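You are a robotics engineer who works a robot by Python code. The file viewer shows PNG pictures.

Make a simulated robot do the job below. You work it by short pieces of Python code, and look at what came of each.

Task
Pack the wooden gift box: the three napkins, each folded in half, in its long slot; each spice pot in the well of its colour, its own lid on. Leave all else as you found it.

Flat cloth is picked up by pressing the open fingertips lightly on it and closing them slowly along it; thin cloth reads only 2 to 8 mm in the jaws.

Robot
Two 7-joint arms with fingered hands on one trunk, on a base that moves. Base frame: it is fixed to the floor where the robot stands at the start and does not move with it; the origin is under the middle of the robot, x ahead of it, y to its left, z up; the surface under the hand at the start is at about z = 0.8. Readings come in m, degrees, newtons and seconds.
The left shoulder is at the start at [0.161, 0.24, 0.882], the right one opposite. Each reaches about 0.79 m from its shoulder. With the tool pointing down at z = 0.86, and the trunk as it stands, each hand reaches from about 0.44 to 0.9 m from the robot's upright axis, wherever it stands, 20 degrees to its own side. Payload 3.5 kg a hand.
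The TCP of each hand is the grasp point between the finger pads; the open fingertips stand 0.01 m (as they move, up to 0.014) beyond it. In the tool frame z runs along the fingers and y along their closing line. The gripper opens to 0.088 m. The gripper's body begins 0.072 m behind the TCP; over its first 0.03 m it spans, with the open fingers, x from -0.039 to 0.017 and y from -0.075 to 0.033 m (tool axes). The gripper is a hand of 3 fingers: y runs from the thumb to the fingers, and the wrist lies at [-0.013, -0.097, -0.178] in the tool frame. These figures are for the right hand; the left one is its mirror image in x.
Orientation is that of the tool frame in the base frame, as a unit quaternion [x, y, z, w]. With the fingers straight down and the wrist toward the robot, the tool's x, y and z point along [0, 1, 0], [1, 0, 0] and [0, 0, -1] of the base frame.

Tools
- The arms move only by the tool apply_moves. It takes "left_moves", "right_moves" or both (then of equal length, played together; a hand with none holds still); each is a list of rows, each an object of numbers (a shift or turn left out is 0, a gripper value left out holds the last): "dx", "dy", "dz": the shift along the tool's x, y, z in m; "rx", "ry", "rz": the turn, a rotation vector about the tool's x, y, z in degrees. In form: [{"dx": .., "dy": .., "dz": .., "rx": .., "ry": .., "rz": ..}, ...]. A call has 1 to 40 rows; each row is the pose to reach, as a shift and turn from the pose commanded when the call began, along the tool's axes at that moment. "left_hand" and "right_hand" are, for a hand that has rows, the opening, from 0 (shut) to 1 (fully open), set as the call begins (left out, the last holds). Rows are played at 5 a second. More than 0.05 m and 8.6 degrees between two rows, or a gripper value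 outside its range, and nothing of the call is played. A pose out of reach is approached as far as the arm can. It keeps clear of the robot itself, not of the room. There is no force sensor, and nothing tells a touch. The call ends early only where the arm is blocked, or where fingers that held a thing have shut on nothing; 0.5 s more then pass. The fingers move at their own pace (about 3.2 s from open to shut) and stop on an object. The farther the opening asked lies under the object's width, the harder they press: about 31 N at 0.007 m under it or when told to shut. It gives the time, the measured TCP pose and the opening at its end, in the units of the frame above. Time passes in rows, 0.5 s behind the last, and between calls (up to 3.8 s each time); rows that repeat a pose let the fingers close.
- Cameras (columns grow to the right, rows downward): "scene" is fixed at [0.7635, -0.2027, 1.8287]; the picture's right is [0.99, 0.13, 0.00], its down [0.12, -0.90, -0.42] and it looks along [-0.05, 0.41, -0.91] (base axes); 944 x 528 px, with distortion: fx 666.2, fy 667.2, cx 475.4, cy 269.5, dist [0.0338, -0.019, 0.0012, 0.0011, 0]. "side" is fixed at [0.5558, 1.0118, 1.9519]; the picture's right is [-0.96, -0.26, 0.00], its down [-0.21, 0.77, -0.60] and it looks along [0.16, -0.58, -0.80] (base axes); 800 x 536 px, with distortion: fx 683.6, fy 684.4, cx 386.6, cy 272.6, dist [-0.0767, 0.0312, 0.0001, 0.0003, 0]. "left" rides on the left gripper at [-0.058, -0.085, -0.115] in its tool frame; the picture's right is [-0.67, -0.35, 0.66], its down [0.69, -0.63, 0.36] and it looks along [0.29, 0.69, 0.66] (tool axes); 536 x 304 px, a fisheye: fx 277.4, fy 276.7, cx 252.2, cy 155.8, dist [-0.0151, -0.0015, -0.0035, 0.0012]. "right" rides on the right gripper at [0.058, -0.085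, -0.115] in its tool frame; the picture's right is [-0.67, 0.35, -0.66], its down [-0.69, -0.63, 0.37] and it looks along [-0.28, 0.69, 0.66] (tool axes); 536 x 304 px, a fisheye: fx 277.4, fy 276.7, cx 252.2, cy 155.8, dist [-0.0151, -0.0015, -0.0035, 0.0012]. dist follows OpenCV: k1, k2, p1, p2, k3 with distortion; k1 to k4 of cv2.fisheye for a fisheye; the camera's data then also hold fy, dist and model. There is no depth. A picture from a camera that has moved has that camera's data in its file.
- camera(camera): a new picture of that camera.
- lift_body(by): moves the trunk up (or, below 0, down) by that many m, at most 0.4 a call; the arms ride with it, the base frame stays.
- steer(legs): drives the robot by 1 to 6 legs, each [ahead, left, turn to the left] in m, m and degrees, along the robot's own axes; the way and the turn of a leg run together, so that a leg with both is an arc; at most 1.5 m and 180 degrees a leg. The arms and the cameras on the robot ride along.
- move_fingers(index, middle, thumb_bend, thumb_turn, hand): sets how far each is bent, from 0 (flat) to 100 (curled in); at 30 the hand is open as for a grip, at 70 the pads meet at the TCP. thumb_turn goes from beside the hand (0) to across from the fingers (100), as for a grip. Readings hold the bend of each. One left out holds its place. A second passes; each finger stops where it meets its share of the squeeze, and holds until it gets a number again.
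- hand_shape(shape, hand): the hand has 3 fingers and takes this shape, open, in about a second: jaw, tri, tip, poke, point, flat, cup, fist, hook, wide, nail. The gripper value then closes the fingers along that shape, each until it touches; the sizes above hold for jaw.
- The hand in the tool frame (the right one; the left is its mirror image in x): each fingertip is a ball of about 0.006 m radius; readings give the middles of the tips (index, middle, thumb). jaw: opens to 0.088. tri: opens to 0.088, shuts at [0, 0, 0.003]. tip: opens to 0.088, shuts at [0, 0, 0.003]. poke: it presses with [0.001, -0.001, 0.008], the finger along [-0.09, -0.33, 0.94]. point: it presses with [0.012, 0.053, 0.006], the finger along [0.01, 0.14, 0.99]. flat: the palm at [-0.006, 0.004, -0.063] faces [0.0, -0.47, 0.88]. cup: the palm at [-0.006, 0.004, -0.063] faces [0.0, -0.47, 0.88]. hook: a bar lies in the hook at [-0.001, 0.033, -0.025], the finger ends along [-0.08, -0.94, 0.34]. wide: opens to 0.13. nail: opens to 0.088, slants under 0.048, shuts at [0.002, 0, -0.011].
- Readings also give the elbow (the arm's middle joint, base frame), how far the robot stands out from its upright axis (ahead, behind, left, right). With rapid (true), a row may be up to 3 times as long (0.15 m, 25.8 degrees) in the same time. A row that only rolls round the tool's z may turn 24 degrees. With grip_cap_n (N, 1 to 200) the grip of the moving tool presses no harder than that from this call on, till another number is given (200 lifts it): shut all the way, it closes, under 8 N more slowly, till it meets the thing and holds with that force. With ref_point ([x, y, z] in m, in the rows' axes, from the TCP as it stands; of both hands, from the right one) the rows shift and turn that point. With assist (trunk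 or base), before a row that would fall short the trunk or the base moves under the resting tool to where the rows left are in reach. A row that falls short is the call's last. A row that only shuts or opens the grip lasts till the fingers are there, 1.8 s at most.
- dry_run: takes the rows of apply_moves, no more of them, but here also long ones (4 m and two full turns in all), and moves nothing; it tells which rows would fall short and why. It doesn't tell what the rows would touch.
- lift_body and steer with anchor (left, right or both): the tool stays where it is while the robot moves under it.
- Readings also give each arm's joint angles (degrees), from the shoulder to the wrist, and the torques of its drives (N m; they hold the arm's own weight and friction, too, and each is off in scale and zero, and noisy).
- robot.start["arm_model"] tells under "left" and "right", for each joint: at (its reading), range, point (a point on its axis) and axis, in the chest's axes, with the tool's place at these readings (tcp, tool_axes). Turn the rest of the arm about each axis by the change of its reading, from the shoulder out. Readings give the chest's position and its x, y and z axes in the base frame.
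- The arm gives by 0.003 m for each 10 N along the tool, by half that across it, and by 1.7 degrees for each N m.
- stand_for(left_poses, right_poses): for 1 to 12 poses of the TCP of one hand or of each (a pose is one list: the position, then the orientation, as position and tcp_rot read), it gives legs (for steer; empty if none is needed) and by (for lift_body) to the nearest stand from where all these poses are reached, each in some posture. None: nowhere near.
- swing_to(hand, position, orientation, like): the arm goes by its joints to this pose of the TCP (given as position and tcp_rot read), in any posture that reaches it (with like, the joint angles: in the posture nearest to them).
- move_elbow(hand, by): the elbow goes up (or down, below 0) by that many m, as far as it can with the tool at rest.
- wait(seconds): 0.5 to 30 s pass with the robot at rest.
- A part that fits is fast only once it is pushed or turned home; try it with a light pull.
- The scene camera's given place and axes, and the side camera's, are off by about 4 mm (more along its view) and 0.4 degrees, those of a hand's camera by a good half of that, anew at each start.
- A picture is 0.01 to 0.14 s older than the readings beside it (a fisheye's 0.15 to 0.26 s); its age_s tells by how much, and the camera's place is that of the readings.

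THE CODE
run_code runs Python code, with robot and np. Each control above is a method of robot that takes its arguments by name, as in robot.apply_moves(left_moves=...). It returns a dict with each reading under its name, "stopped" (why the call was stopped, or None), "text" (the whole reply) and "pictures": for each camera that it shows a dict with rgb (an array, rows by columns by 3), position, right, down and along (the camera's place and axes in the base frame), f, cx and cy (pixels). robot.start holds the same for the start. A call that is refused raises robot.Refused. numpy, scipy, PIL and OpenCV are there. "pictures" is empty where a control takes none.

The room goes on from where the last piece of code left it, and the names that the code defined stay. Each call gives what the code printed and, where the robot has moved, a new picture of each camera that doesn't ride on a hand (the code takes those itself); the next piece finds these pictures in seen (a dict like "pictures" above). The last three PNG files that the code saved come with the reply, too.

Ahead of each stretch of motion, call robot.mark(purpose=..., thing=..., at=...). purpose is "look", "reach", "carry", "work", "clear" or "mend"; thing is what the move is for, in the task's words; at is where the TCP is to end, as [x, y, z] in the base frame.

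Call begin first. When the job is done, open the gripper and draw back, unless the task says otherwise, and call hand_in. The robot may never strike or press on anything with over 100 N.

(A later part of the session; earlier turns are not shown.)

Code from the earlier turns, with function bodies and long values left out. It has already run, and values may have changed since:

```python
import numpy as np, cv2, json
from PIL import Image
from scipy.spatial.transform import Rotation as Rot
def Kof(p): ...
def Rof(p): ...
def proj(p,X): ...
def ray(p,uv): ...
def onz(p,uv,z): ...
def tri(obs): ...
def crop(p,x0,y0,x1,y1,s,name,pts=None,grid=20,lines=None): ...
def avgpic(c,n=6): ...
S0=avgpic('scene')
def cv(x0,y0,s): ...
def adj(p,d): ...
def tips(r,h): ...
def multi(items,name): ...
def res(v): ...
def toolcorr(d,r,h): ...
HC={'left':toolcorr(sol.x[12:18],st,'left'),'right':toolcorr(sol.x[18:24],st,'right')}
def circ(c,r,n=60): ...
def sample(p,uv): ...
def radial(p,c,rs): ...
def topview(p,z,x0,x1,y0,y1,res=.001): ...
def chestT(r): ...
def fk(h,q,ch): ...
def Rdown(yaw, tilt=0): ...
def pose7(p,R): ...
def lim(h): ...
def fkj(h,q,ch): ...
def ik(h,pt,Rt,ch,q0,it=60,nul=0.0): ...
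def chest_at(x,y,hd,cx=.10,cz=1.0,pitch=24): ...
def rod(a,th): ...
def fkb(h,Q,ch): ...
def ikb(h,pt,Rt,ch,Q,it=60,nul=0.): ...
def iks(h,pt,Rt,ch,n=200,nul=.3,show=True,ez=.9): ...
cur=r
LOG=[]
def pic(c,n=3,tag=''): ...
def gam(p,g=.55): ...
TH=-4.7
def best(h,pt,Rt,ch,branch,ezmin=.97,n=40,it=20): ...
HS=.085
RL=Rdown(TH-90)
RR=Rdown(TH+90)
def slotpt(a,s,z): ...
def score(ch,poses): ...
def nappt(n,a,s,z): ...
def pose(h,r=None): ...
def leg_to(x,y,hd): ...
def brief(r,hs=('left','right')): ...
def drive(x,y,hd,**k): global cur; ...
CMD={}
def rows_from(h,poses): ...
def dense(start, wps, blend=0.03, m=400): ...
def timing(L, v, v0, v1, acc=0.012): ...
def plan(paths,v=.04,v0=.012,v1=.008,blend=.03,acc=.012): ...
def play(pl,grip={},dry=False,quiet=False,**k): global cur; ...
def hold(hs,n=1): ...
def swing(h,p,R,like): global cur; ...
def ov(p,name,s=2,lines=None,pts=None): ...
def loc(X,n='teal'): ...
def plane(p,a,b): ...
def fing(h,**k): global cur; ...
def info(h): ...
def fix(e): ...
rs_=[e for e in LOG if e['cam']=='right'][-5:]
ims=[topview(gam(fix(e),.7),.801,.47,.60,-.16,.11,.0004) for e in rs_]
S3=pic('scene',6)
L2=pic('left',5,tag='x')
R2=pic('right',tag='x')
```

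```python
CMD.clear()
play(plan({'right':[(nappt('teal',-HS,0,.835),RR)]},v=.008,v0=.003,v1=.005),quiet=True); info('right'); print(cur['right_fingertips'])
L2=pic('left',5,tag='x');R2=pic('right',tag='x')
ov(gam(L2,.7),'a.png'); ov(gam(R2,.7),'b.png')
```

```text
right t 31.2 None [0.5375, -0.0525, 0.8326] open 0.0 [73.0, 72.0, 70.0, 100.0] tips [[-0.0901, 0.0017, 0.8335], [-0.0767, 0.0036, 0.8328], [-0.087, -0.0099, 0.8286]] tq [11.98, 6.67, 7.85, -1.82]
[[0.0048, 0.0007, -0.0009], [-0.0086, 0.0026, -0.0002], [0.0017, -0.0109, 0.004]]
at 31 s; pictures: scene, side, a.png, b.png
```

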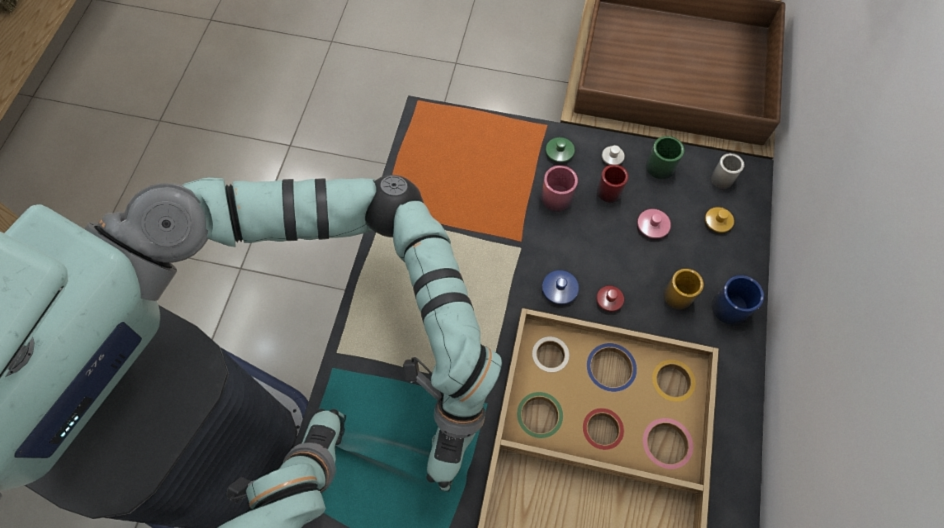

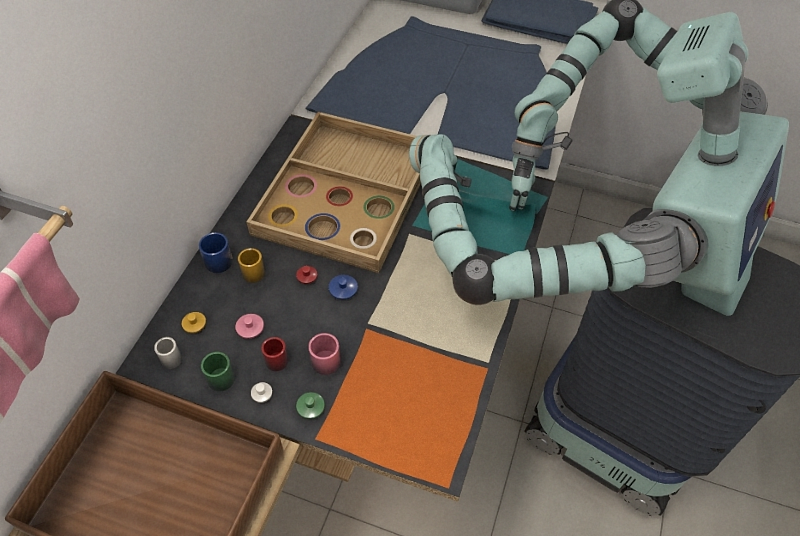

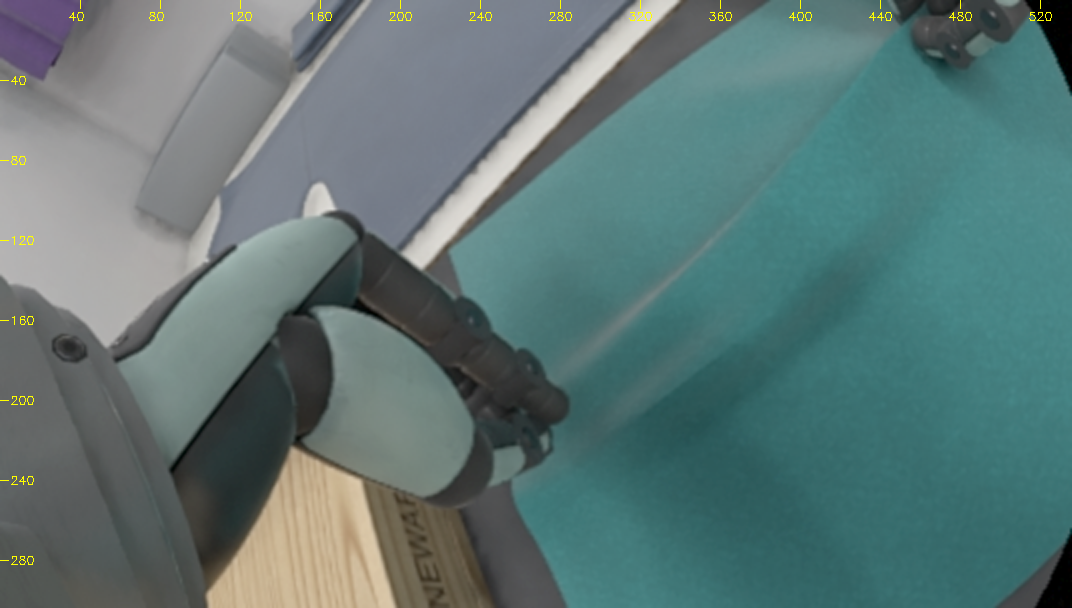

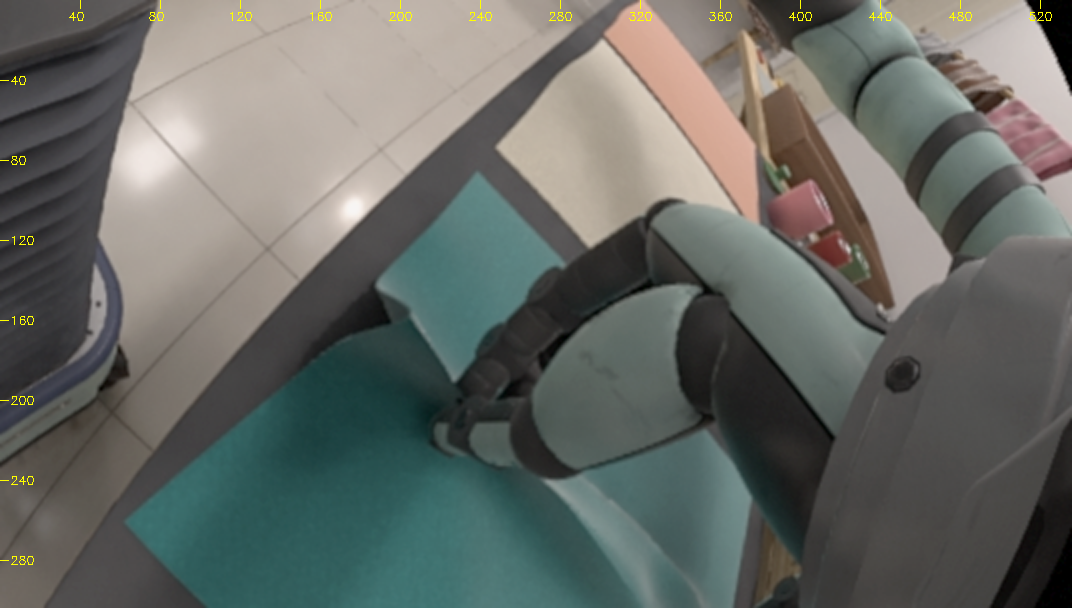

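```python
S3=pic('scene',6);D3=pic('side',6);R2=pic('right',6,tag='x')
multi([(gam(S3,.6),290,350,500,528,4),(gam(D3,.6),400,145,560,265,5)],'a.png')
crop(gam(R2,.55),50,70,400,304,4,'b.png')
crop(gam(L2,.6),200,0,536,304,4,'c.png')
```

```text
at 31 s; pictures: a.png, b.png, c.png
```

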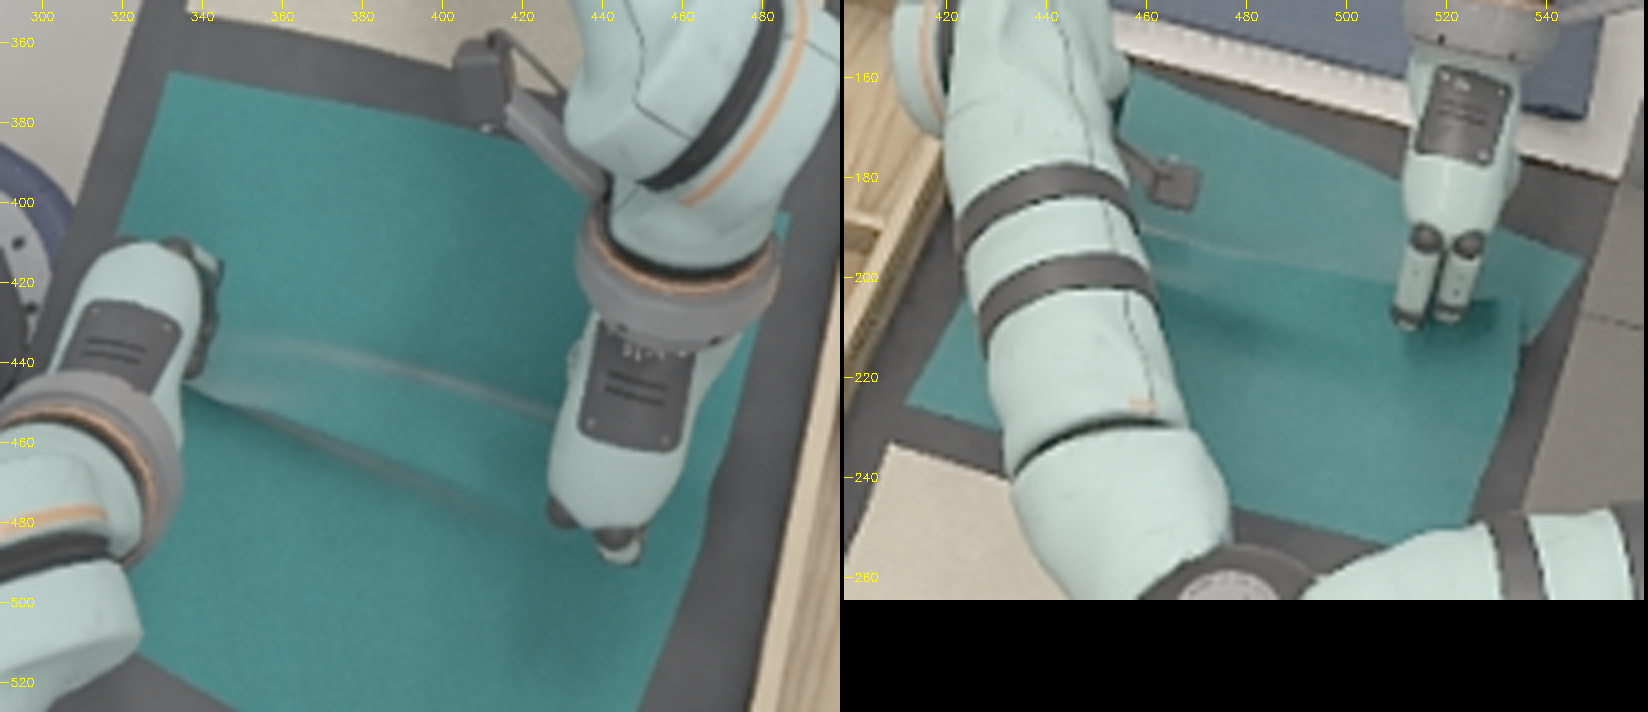

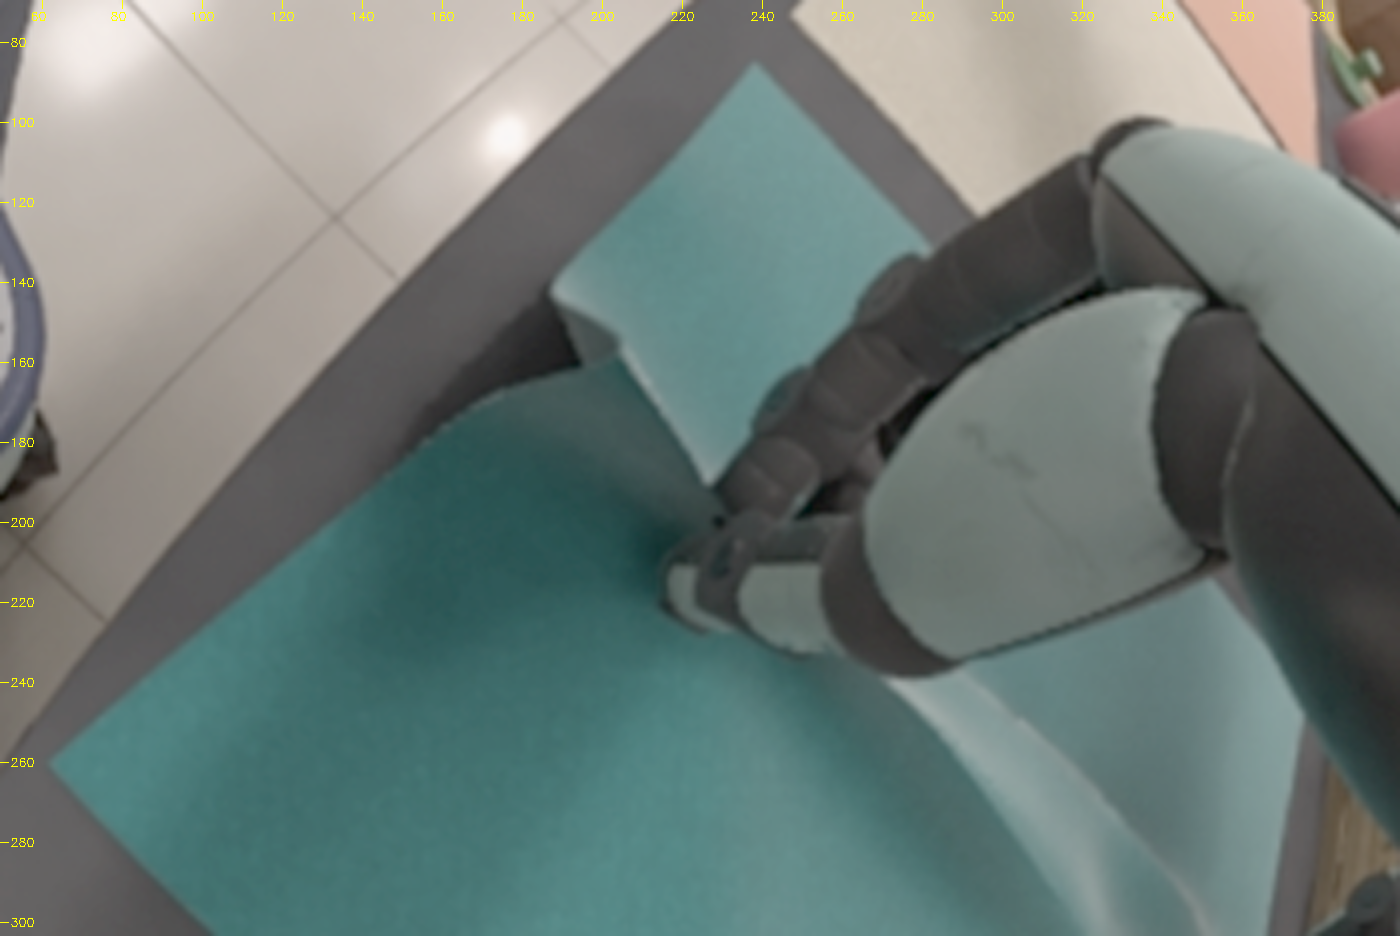

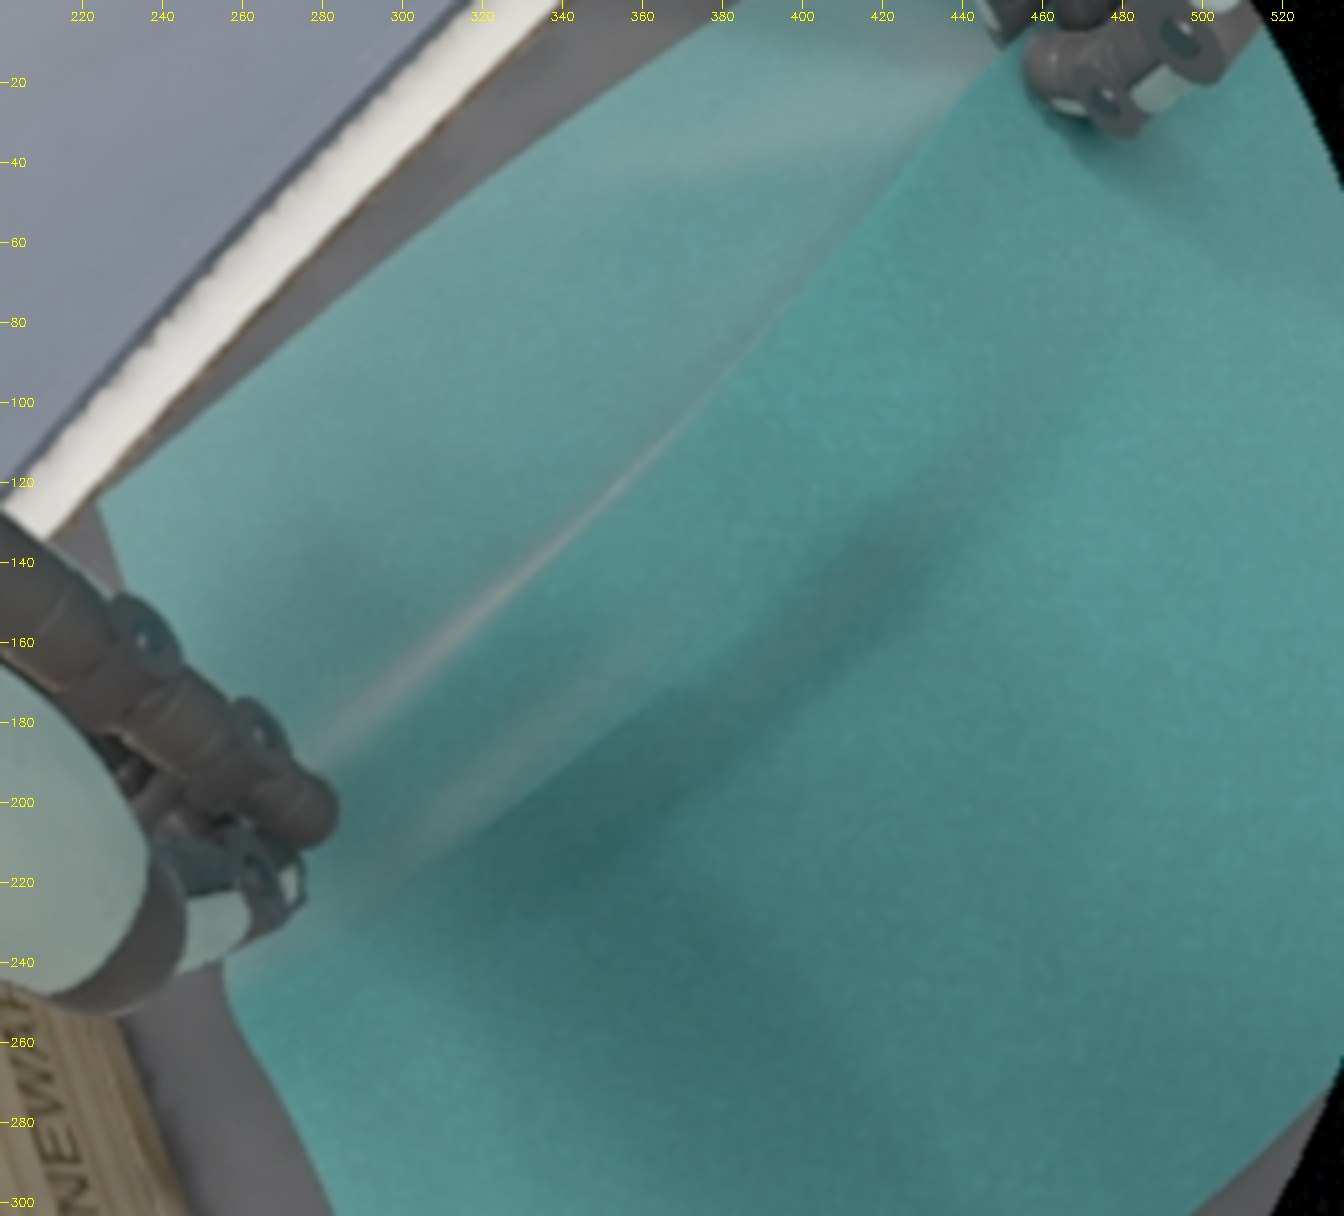

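```python
f1=cv(290,350,4); f2=lambda X,Y:cv(400,145,5)(X-844,Y); f3=cv(50,70,4); f4=cv(200,0,4)
print('corners', loc(onz(S3,[f1(168,71),f1(790,213)],.801)), loc(onz(D3,[f2(1581,260),f2(905,403)],.801)), loc(onz(R2,[f3(755,62),f3(48,763)],.801)), loc(onz(L2,[f4(97,501)],.801)))
print('left edge',loc(onz(S3,[f1(300,97),f1(480,130)],.801)),'right edge',loc(onz(S3,[f1(140,660),f1(235,710)],.801)),loc(onz(L2,[f4(400,252),f4(725,0)],.801)))
print('far edge',loc(onz(S3,[f1(733,410),f1(710,480),f1(700,550),f1(670,620),f1(638,710)],.801)))
for z in [.805,.815,.825]:
    print(z,'crestA',loc(onz(S3,[f1(300,345),f1(400,365),f1(550,412)],z))[:,:2].tolist(),'crestB',loc(onz(S3,[f1(200,392),f1(350,450),f1(500,515)],z))[:,:2].tolist())
    print('   L A',loc(onz(L2,[f4(400,880),f4(520,770),f4(640,670)],z))[:,:2].tolist(),'L B',loc(onz(L2,[f4(340,720),f4(520,580),f4(690,425),f4(900,160)],z))[:,:2].tolist())
for a,b in [((625,350),(1520,308)),((553,290),(1520,335)),((490,400),(1525,345))]:
    X,e=tri([(R2,f3(*a)),(D3,f2(*b))]); print(loc(X),e)
```

```text
corners [[-0.1268  0.1143  0.801 ]
 [ 0.1247  0.1111  0.801 ]] [[-0.1399 -0.08    0.801 ]
 [ 0.1257  0.1107  0.801 ]] [[-0.1254  0.1186  0.801 ]
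 [-0.1419 -0.0819  0.801 ]] [[ 0.1021 -0.1331  0.801 ]]
left edge [[-7.300e-02  1.152e-01  8.010e-01]
 [-5.000e-04  1.173e-01  8.010e-01]] right edge [[-0.0712 -0.0958  0.801 ]
 [-0.033  -0.1047  0.801 ]] [[ 0.0082 -0.1131  0.801 ]
 [-0.0857 -0.0949  0.801 ]]
far edge [[ 0.1189  0.0343  0.801 ]
 [ 0.1159  0.0079  0.801 ]
 [ 0.1176 -0.0169  0.801 ]
 [ 0.1122 -0.0427  0.801 ]
 [ 0.1078 -0.0745  0.801 ]]
0.805 crestA [[-0.0454, 0.0225], [-0.0067, 0.0233], [0.0525, 0.0185]] crestB [[-0.077, -0.0019], [-0.0166, -0.0103], [0.0434, -0.0209]]
   L A [[0.0823, 0.0034], [0.0563, 0.0026], [0.0325, 0.004]] L B [[0.0769, -0.0286], [0.0376, -0.0237], [-0.0004, -0.0216], [-0.0638, -0.0276]]
0.815 crestA [[-0.0434, 0.021], [-0.0051, 0.0218], [0.0535, 0.0171]] crestB [[-0.0748, -0.0031], [-0.0149, -0.0115], [0.0445, -0.022]]
   L A [[0.0784, 0.009], [0.0542, 0.0083], [0.032, 0.0096]] L B [[0.0734, -0.0208], [0.0368, -0.0163], [0.0014, -0.0143], [-0.0577, -0.0199]]
0.825 crestA [[-0.0415, 0.0195], [-0.0035, 0.0203], [0.0545, 0.0156]] crestB [[-0.0725, -0.0044], [-0.0132, -0.0126], [0.0456, -0.023]]
   L A [[0.0746, 0.0146], [0.0522, 0.0139], [0.0316, 0.0151]] L B [[0.0699, -0.013], [0.036, -0.0088], [0.0032, -0.007], [-0.0516, -0.0122]]
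[[-0.1201 -0.0018  0.8416]] [0.0009012068822837698, 0.0009012068822835482]
[[-0.1271  0.0051  0.8318]] [0.0029608922542989635, 0.002960892254299014]
[[-0.1262 -0.0049  0.8162]] [0.0008427860924177961, 0.0008427860924177697]
at 31 s; pictures: none, as the robot has not moved
```

```python
robot.mark(purpose='mend',thing='teal napkin',at=[float(v) for v in nappt('teal',-HS,-.018,.808)])
play(plan({'right':[(nappt('teal',-HS,-.018,.816),Rdown(TH+90,1)),(nappt('teal',-HS,-.018,.808),Rdown(TH+90,1))]},v=.008,v0=.006,v1=.004,blend=.004),quiet=True); info('right')
fing('right',index=46,middle=46,thumb_bend=38); print(cur['right_joint torques'],cur['right_fingertips'])
L2=pic('left',5,tag='x');R2=pic('right',tag='x')
ov(gam(L2,.7),'a.png'); ov(gam(R2,.7),'b.png')
```

```text
right t 32.7 None [0.5355, -0.0706, 0.8108] open 0.0 [73.0, 72.0, 70.0, 100.0] tips [[-0.0909, -0.016, 0.8123], [-0.0772, -0.0146, 0.811], [-0.0877, -0.0268, 0.808]] tq [8.72, 3.93, 1.97, -1.53]
right t 34.0 None [0.5347, -0.0678, 0.8104] open 0.0531 [46.0, 46.0, 39.0, 100.0] tips [[-0.0924, 0.018, 0.8082], [-0.0778, 0.0186, 0.8081], [-0.0847, -0.0509, 0.8071]] tq [8.58, 7.53, -0.52, -2.54]
[8.58, 7.53, -0.52, -2.54, -1.29, 0.58, -0.44] [[0.0057, 0.0324, 0.0027], [-0.0089, 0.0331, 0.0028], [-0.0023, -0.0365, 0.0028]]
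at 34 s; pictures: scene, side, a.png, b.png
```

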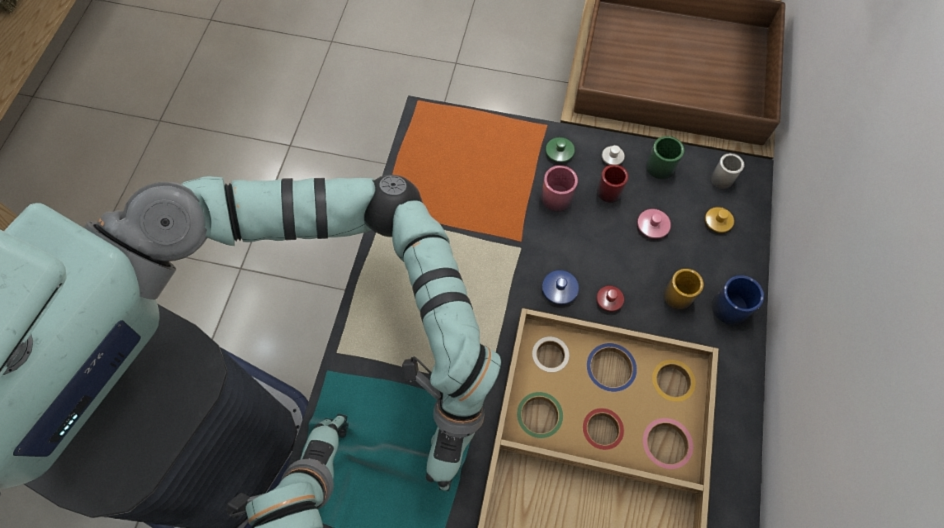

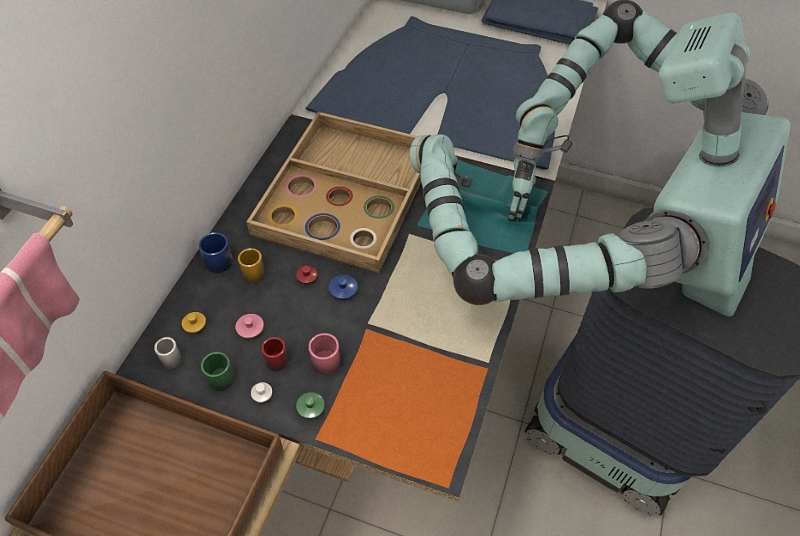

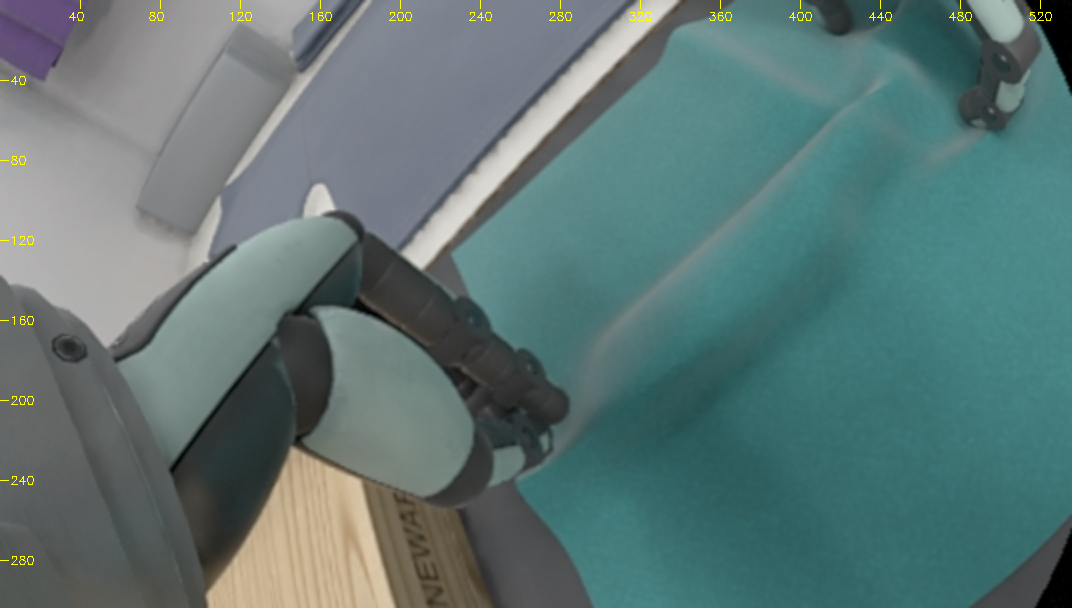

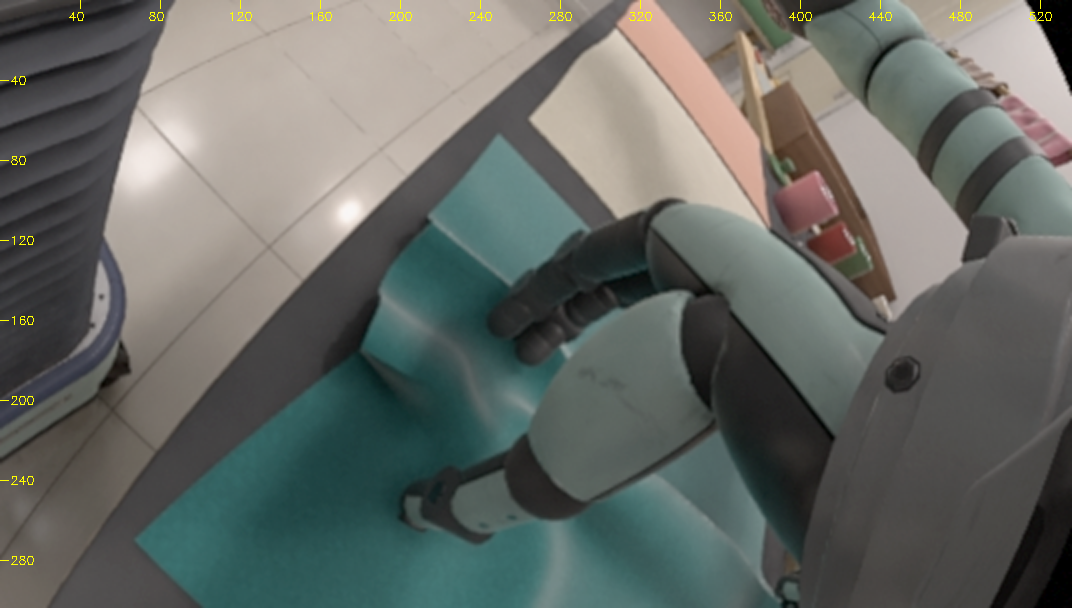

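```python
robot.mark(purpose='mend',thing='teal napkin',at=[float(v) for v in nappt('teal',-HS,-.06,.86)])
play(plan({'right':[(nappt('teal',-HS,-.018,.835),RR),(nappt('teal',-HS,-.06,.86),RR)]},v=.02,v0=.006,v1=.008,blend=.015),quiet=True); info('right')
L2=pic('left',5,tag='x');R2=pic('right',5,tag='x');S3=pic('scene',5);D3=pic('side',5)
ov(gam(L2,.7),'a.png'); ov(gam(R2,.7),'b.png')
Image.fromarray(np.hstack([topview(gam(p,.7),.801,.46,.80,-.24,.10,.0006) for p in (S3,D3,R2)])).save('c.png')
```

```text
right t 35.7 None [0.5324, -0.1128, 0.8577] open 0.0591 [46.0, 46.0, 38.0, 100.0] tips [[-0.0913, -0.0271, 0.8551], [-0.0767, -0.0263, 0.855], [-0.0839, -0.1007, 0.8561]] tq [12.5, 5.69, 7.85, -2.12]
at 36 s; pictures: scene, side, a.png, b.png, c.png
```

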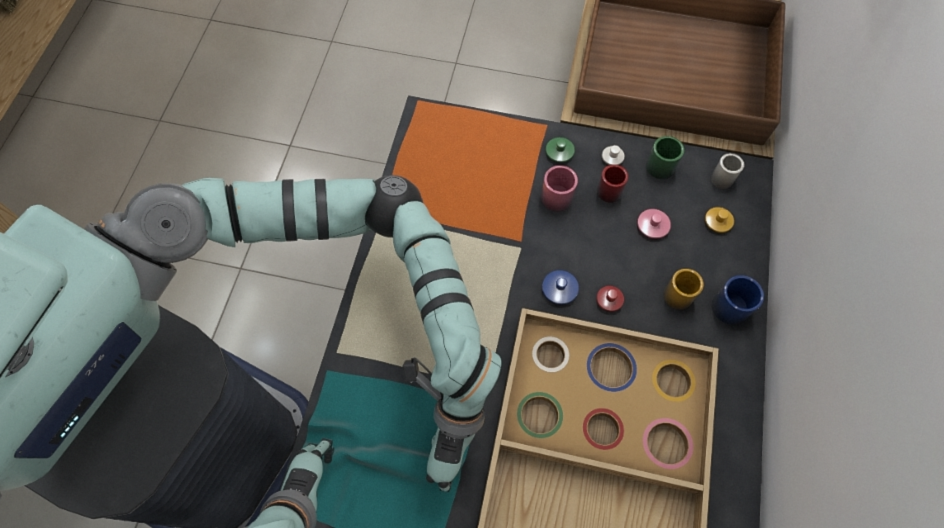

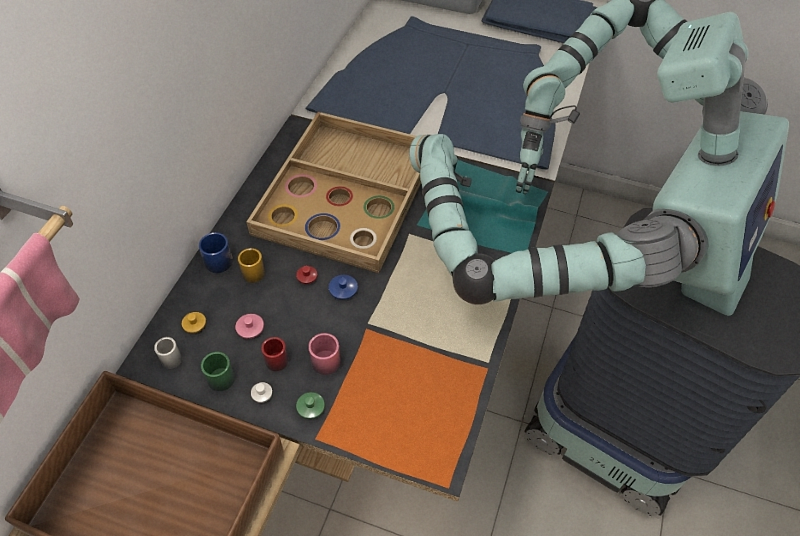

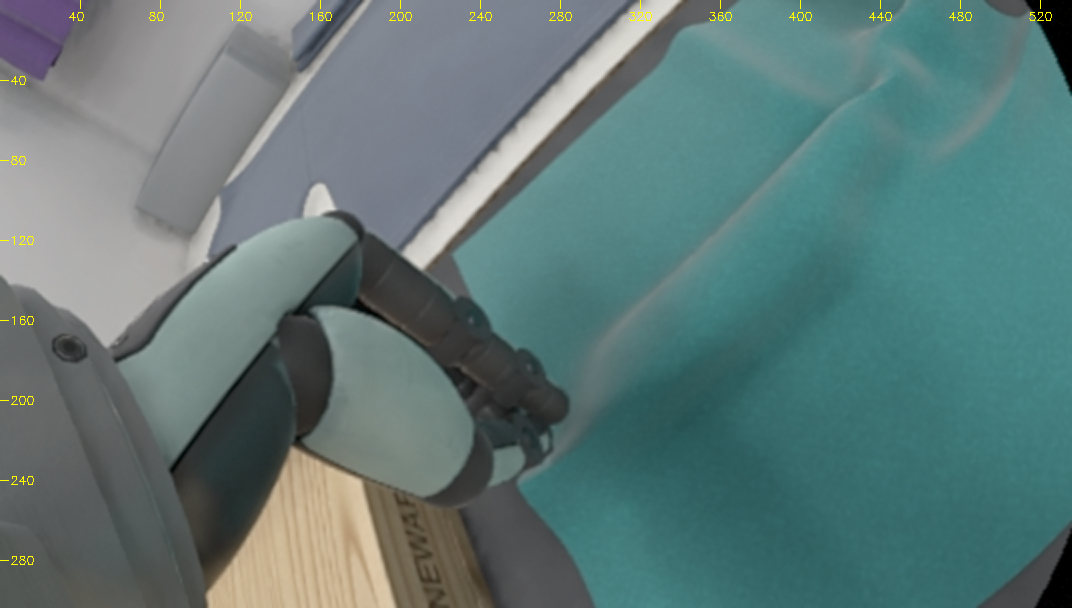

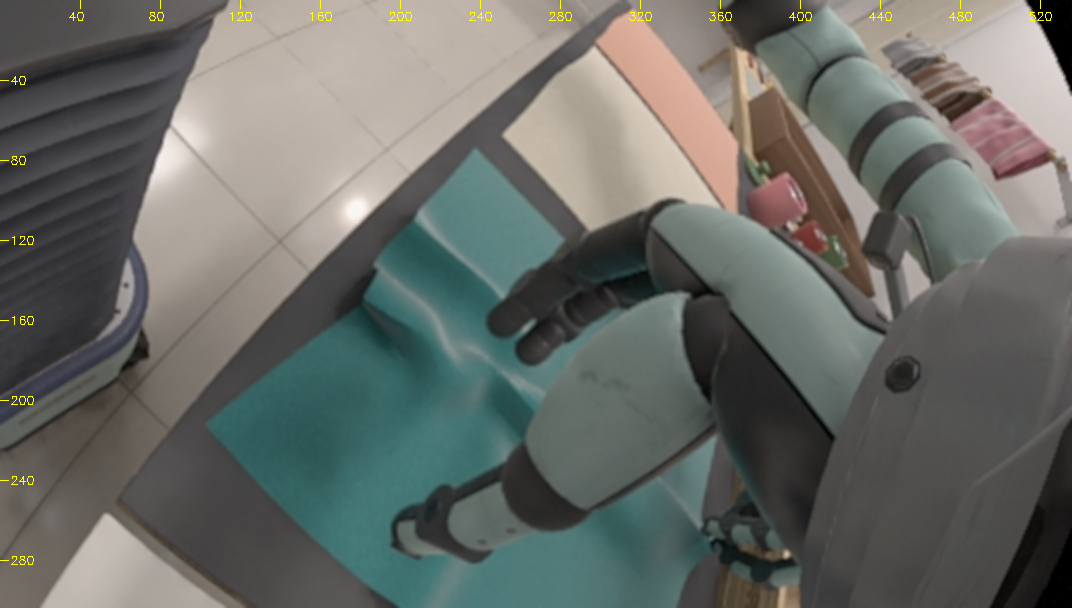

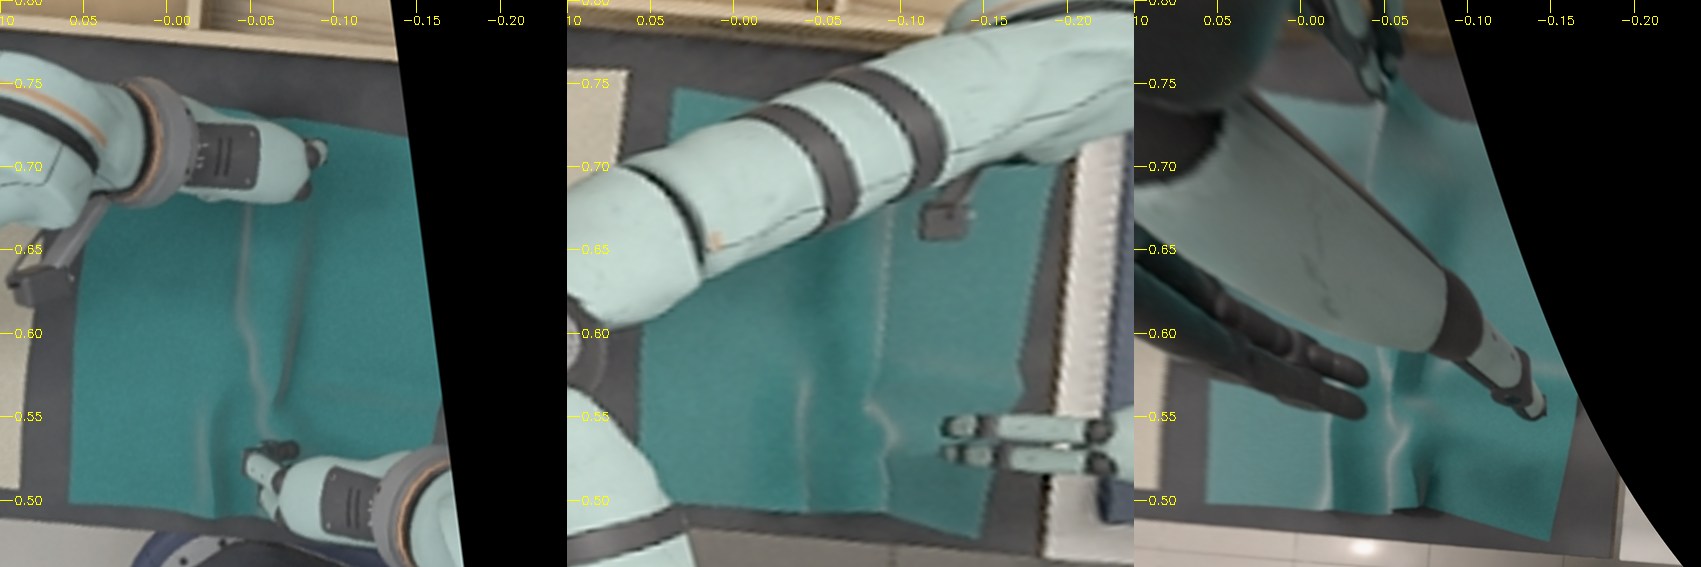

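```python
robot.mark(purpose='mend',thing='teal napkin',at=[float(v) for v in nappt('teal',-.05,.11,.812)])
fing('left',index=50,middle=50,thumb_bend=51,thumb_turn=100); fing('right',index=50,middle=50,thumb_bend=51)
print(cur['left_fingertips'],cur['right_fingertips'])
def at_tip(h,X,R,i=0): return (np.asarray(X)-R@np.array(cur[h+'_fingertips'][i]),R)
RLt=Rdown(TH-90,-8); RRt=Rdown(TH+90,-8)
pl=plan({'left':[(nappt('teal',HS-.01,.02,.865),RL),at_tip('left',nappt('teal',-.055,.075,.845),RLt),at_tip('left',nappt('teal',-.055,.075,.815),RLt)],
         'right':[at_tip('right',nappt('teal',-.07,-.072,.84),RRt),at_tip('right',nappt('teal',-.07,-.072,.815),RRt)]},v=.03,v1=.006,blend=.015)
play(pl,dry=True)
```

```text
left t 37.0 None [0.7069, -0.0677, 0.8347] open 0.0403 [51.0, 50.0, 53.0, 100.0] tips [[0.0807, -0.0276, 0.8304], [0.0943, -0.0277, 0.8317], [0.0855, 0.0275, 0.8323]] tq [13.08, 5.61, 6.07, 1.09]
right t 37.9 None [0.5324, -0.1128, 0.8576] open 0.0413 [50.0, 50.0, 50.0, 100.0] tips [[-0.0909, -0.0307, 0.8553], [-0.0757, -0.0312, 0.8551], [-0.0866, -0.0872, 0.856]] tq [12.19, 5.39, 7.72, -1.99]
[[-0.0053, 0.0278, 0.0037], [0.0095, 0.0274, 0.0029], [0.0001, -0.0285, 0.0025]] [[0.0053, 0.0288, 0.0024], [-0.0099, 0.0282, 0.0025], [0.0013, -0.0277, 0.0015]]
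10 rows; every row is in reach
left fingertips at the last pose, as now bent (base frame): [[0.574, 0.019, 0.814], [0.588, 0.017, 0.815], [0.583, 0.073, 0.824]]
right fingertips at the last pose, as now bent (base frame): [[0.547, -0.126, 0.812], [0.56, -0.128, 0.812], [0.546, -0.182, 0.82]]
at 38 s; pictures: scene, side
```

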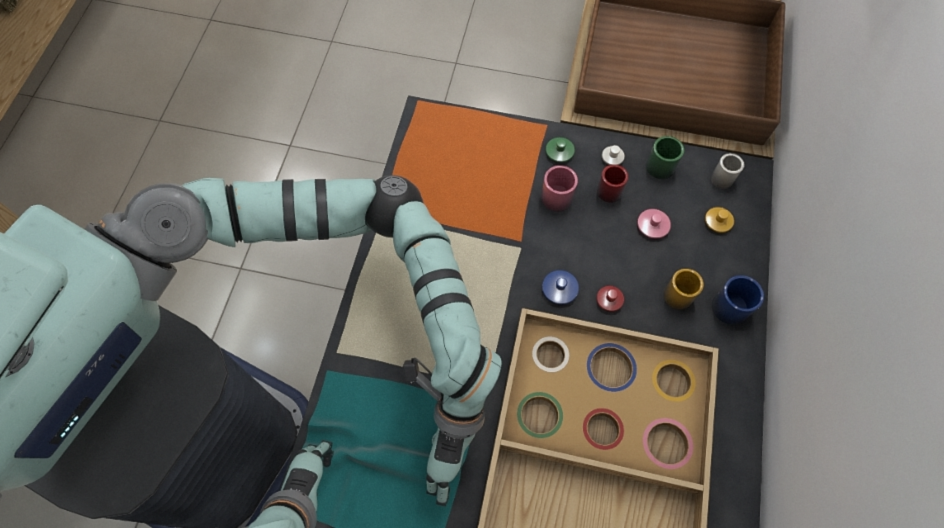

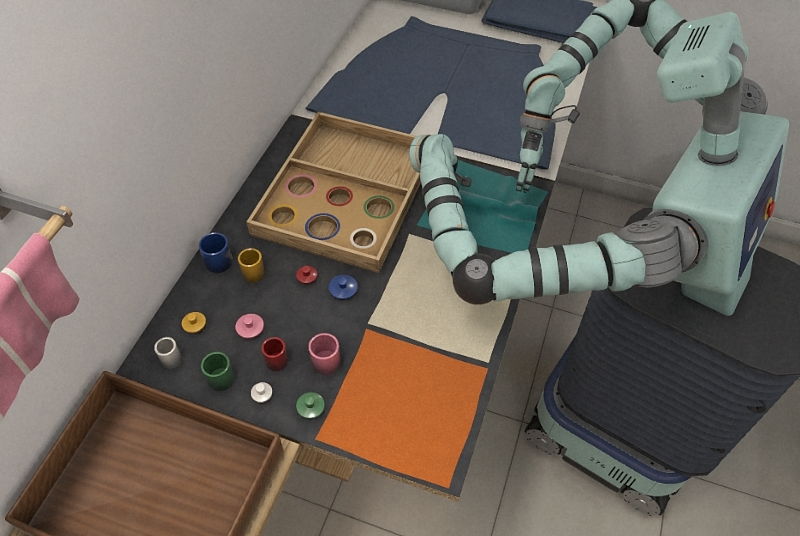

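```python
CMD.clear()
pl=plan({'left':[(nappt('teal',HS-.01,.02,.865),RL),at_tip('left',nappt('teal',-.055,.075,.845),RLt),at_tip('left',nappt('teal',-.055,.075,.8045),RLt)],
         'right':[at_tip('right',nappt('teal',-.07,-.072,.84),RRt),at_tip('right',nappt('teal',-.07,-.072,.8045),RRt)]},v=.03,v1=.003,blend=.015,acc=.008)
play(pl,quiet=True); info('left'); info('right')
pl=plan({'left':[at_tip('left',nappt('teal',-.055,.096,.8045),RLt)],'right':[at_tip('right',nappt('teal',-.07,-.098,.8045),RRt)]},v=.005,v0=.004,v1=.004)
play(pl,quiet=True); info('left'); info('right')
L2=pic('left',3,tag='x');R2=pic('right',3,tag='x');S3=pic('scene',3);D3=pic('side',3)
ov(gam(L2,.7),'a.png'); ov(gam(R2,.7),'b.png')
Image.fromarray(np.hstack([topview(gam(p,.7),.801,.46,.80,-.24,.10,.0006) for p in (S3,D3,R2)])).save('c.png')
```

```text
left t 40.6 None [0.5807, 0.0443, 0.8138] open 0.0403 [51.0, 50.0, 50.0, 100.0] tips [[-0.0545, 0.0746, 0.8075], [-0.0407, 0.0743, 0.8072], [-0.0501, 0.1296, 0.8152]] tq [5.96, 6.59, 3.94, 0.28]
right t 40.6 None [0.5497, -0.1542, 0.8133] open 0.0406 [50.0, 51.0, 50.0, 100.0] tips [[-0.0688, -0.0727, 0.8058], [-0.0561, -0.0738, 0.8068], [-0.0663, -0.127, 0.8155]] tq [10.28, 4.51, 3.98, -1.88]
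left t 42.1 None [0.5813, 0.0637, 0.8142] open 0.0475 [44.0, 50.0, 50.0, 100.0] tips [[-0.0552, 0.0857, 0.8068], [-0.0416, 0.0936, 0.8078], [-0.0511, 0.149, 0.8154]] tq [4.36, 8.26, 2.36, -0.46]
right t 42.1 None [0.5461, -0.1776, 0.8137] open 0.0465 [45.0, 50.0, 50.0, 100.0] tips [[-0.072, -0.0896, 0.8061], [-0.0582, -0.0948, 0.807], [-0.0679, -0.1506, 0.8158]] tq [10.0, 5.74, 3.17, -1.94]
at 42 s; pictures: scene, side, a.png, b.png, c.png
```

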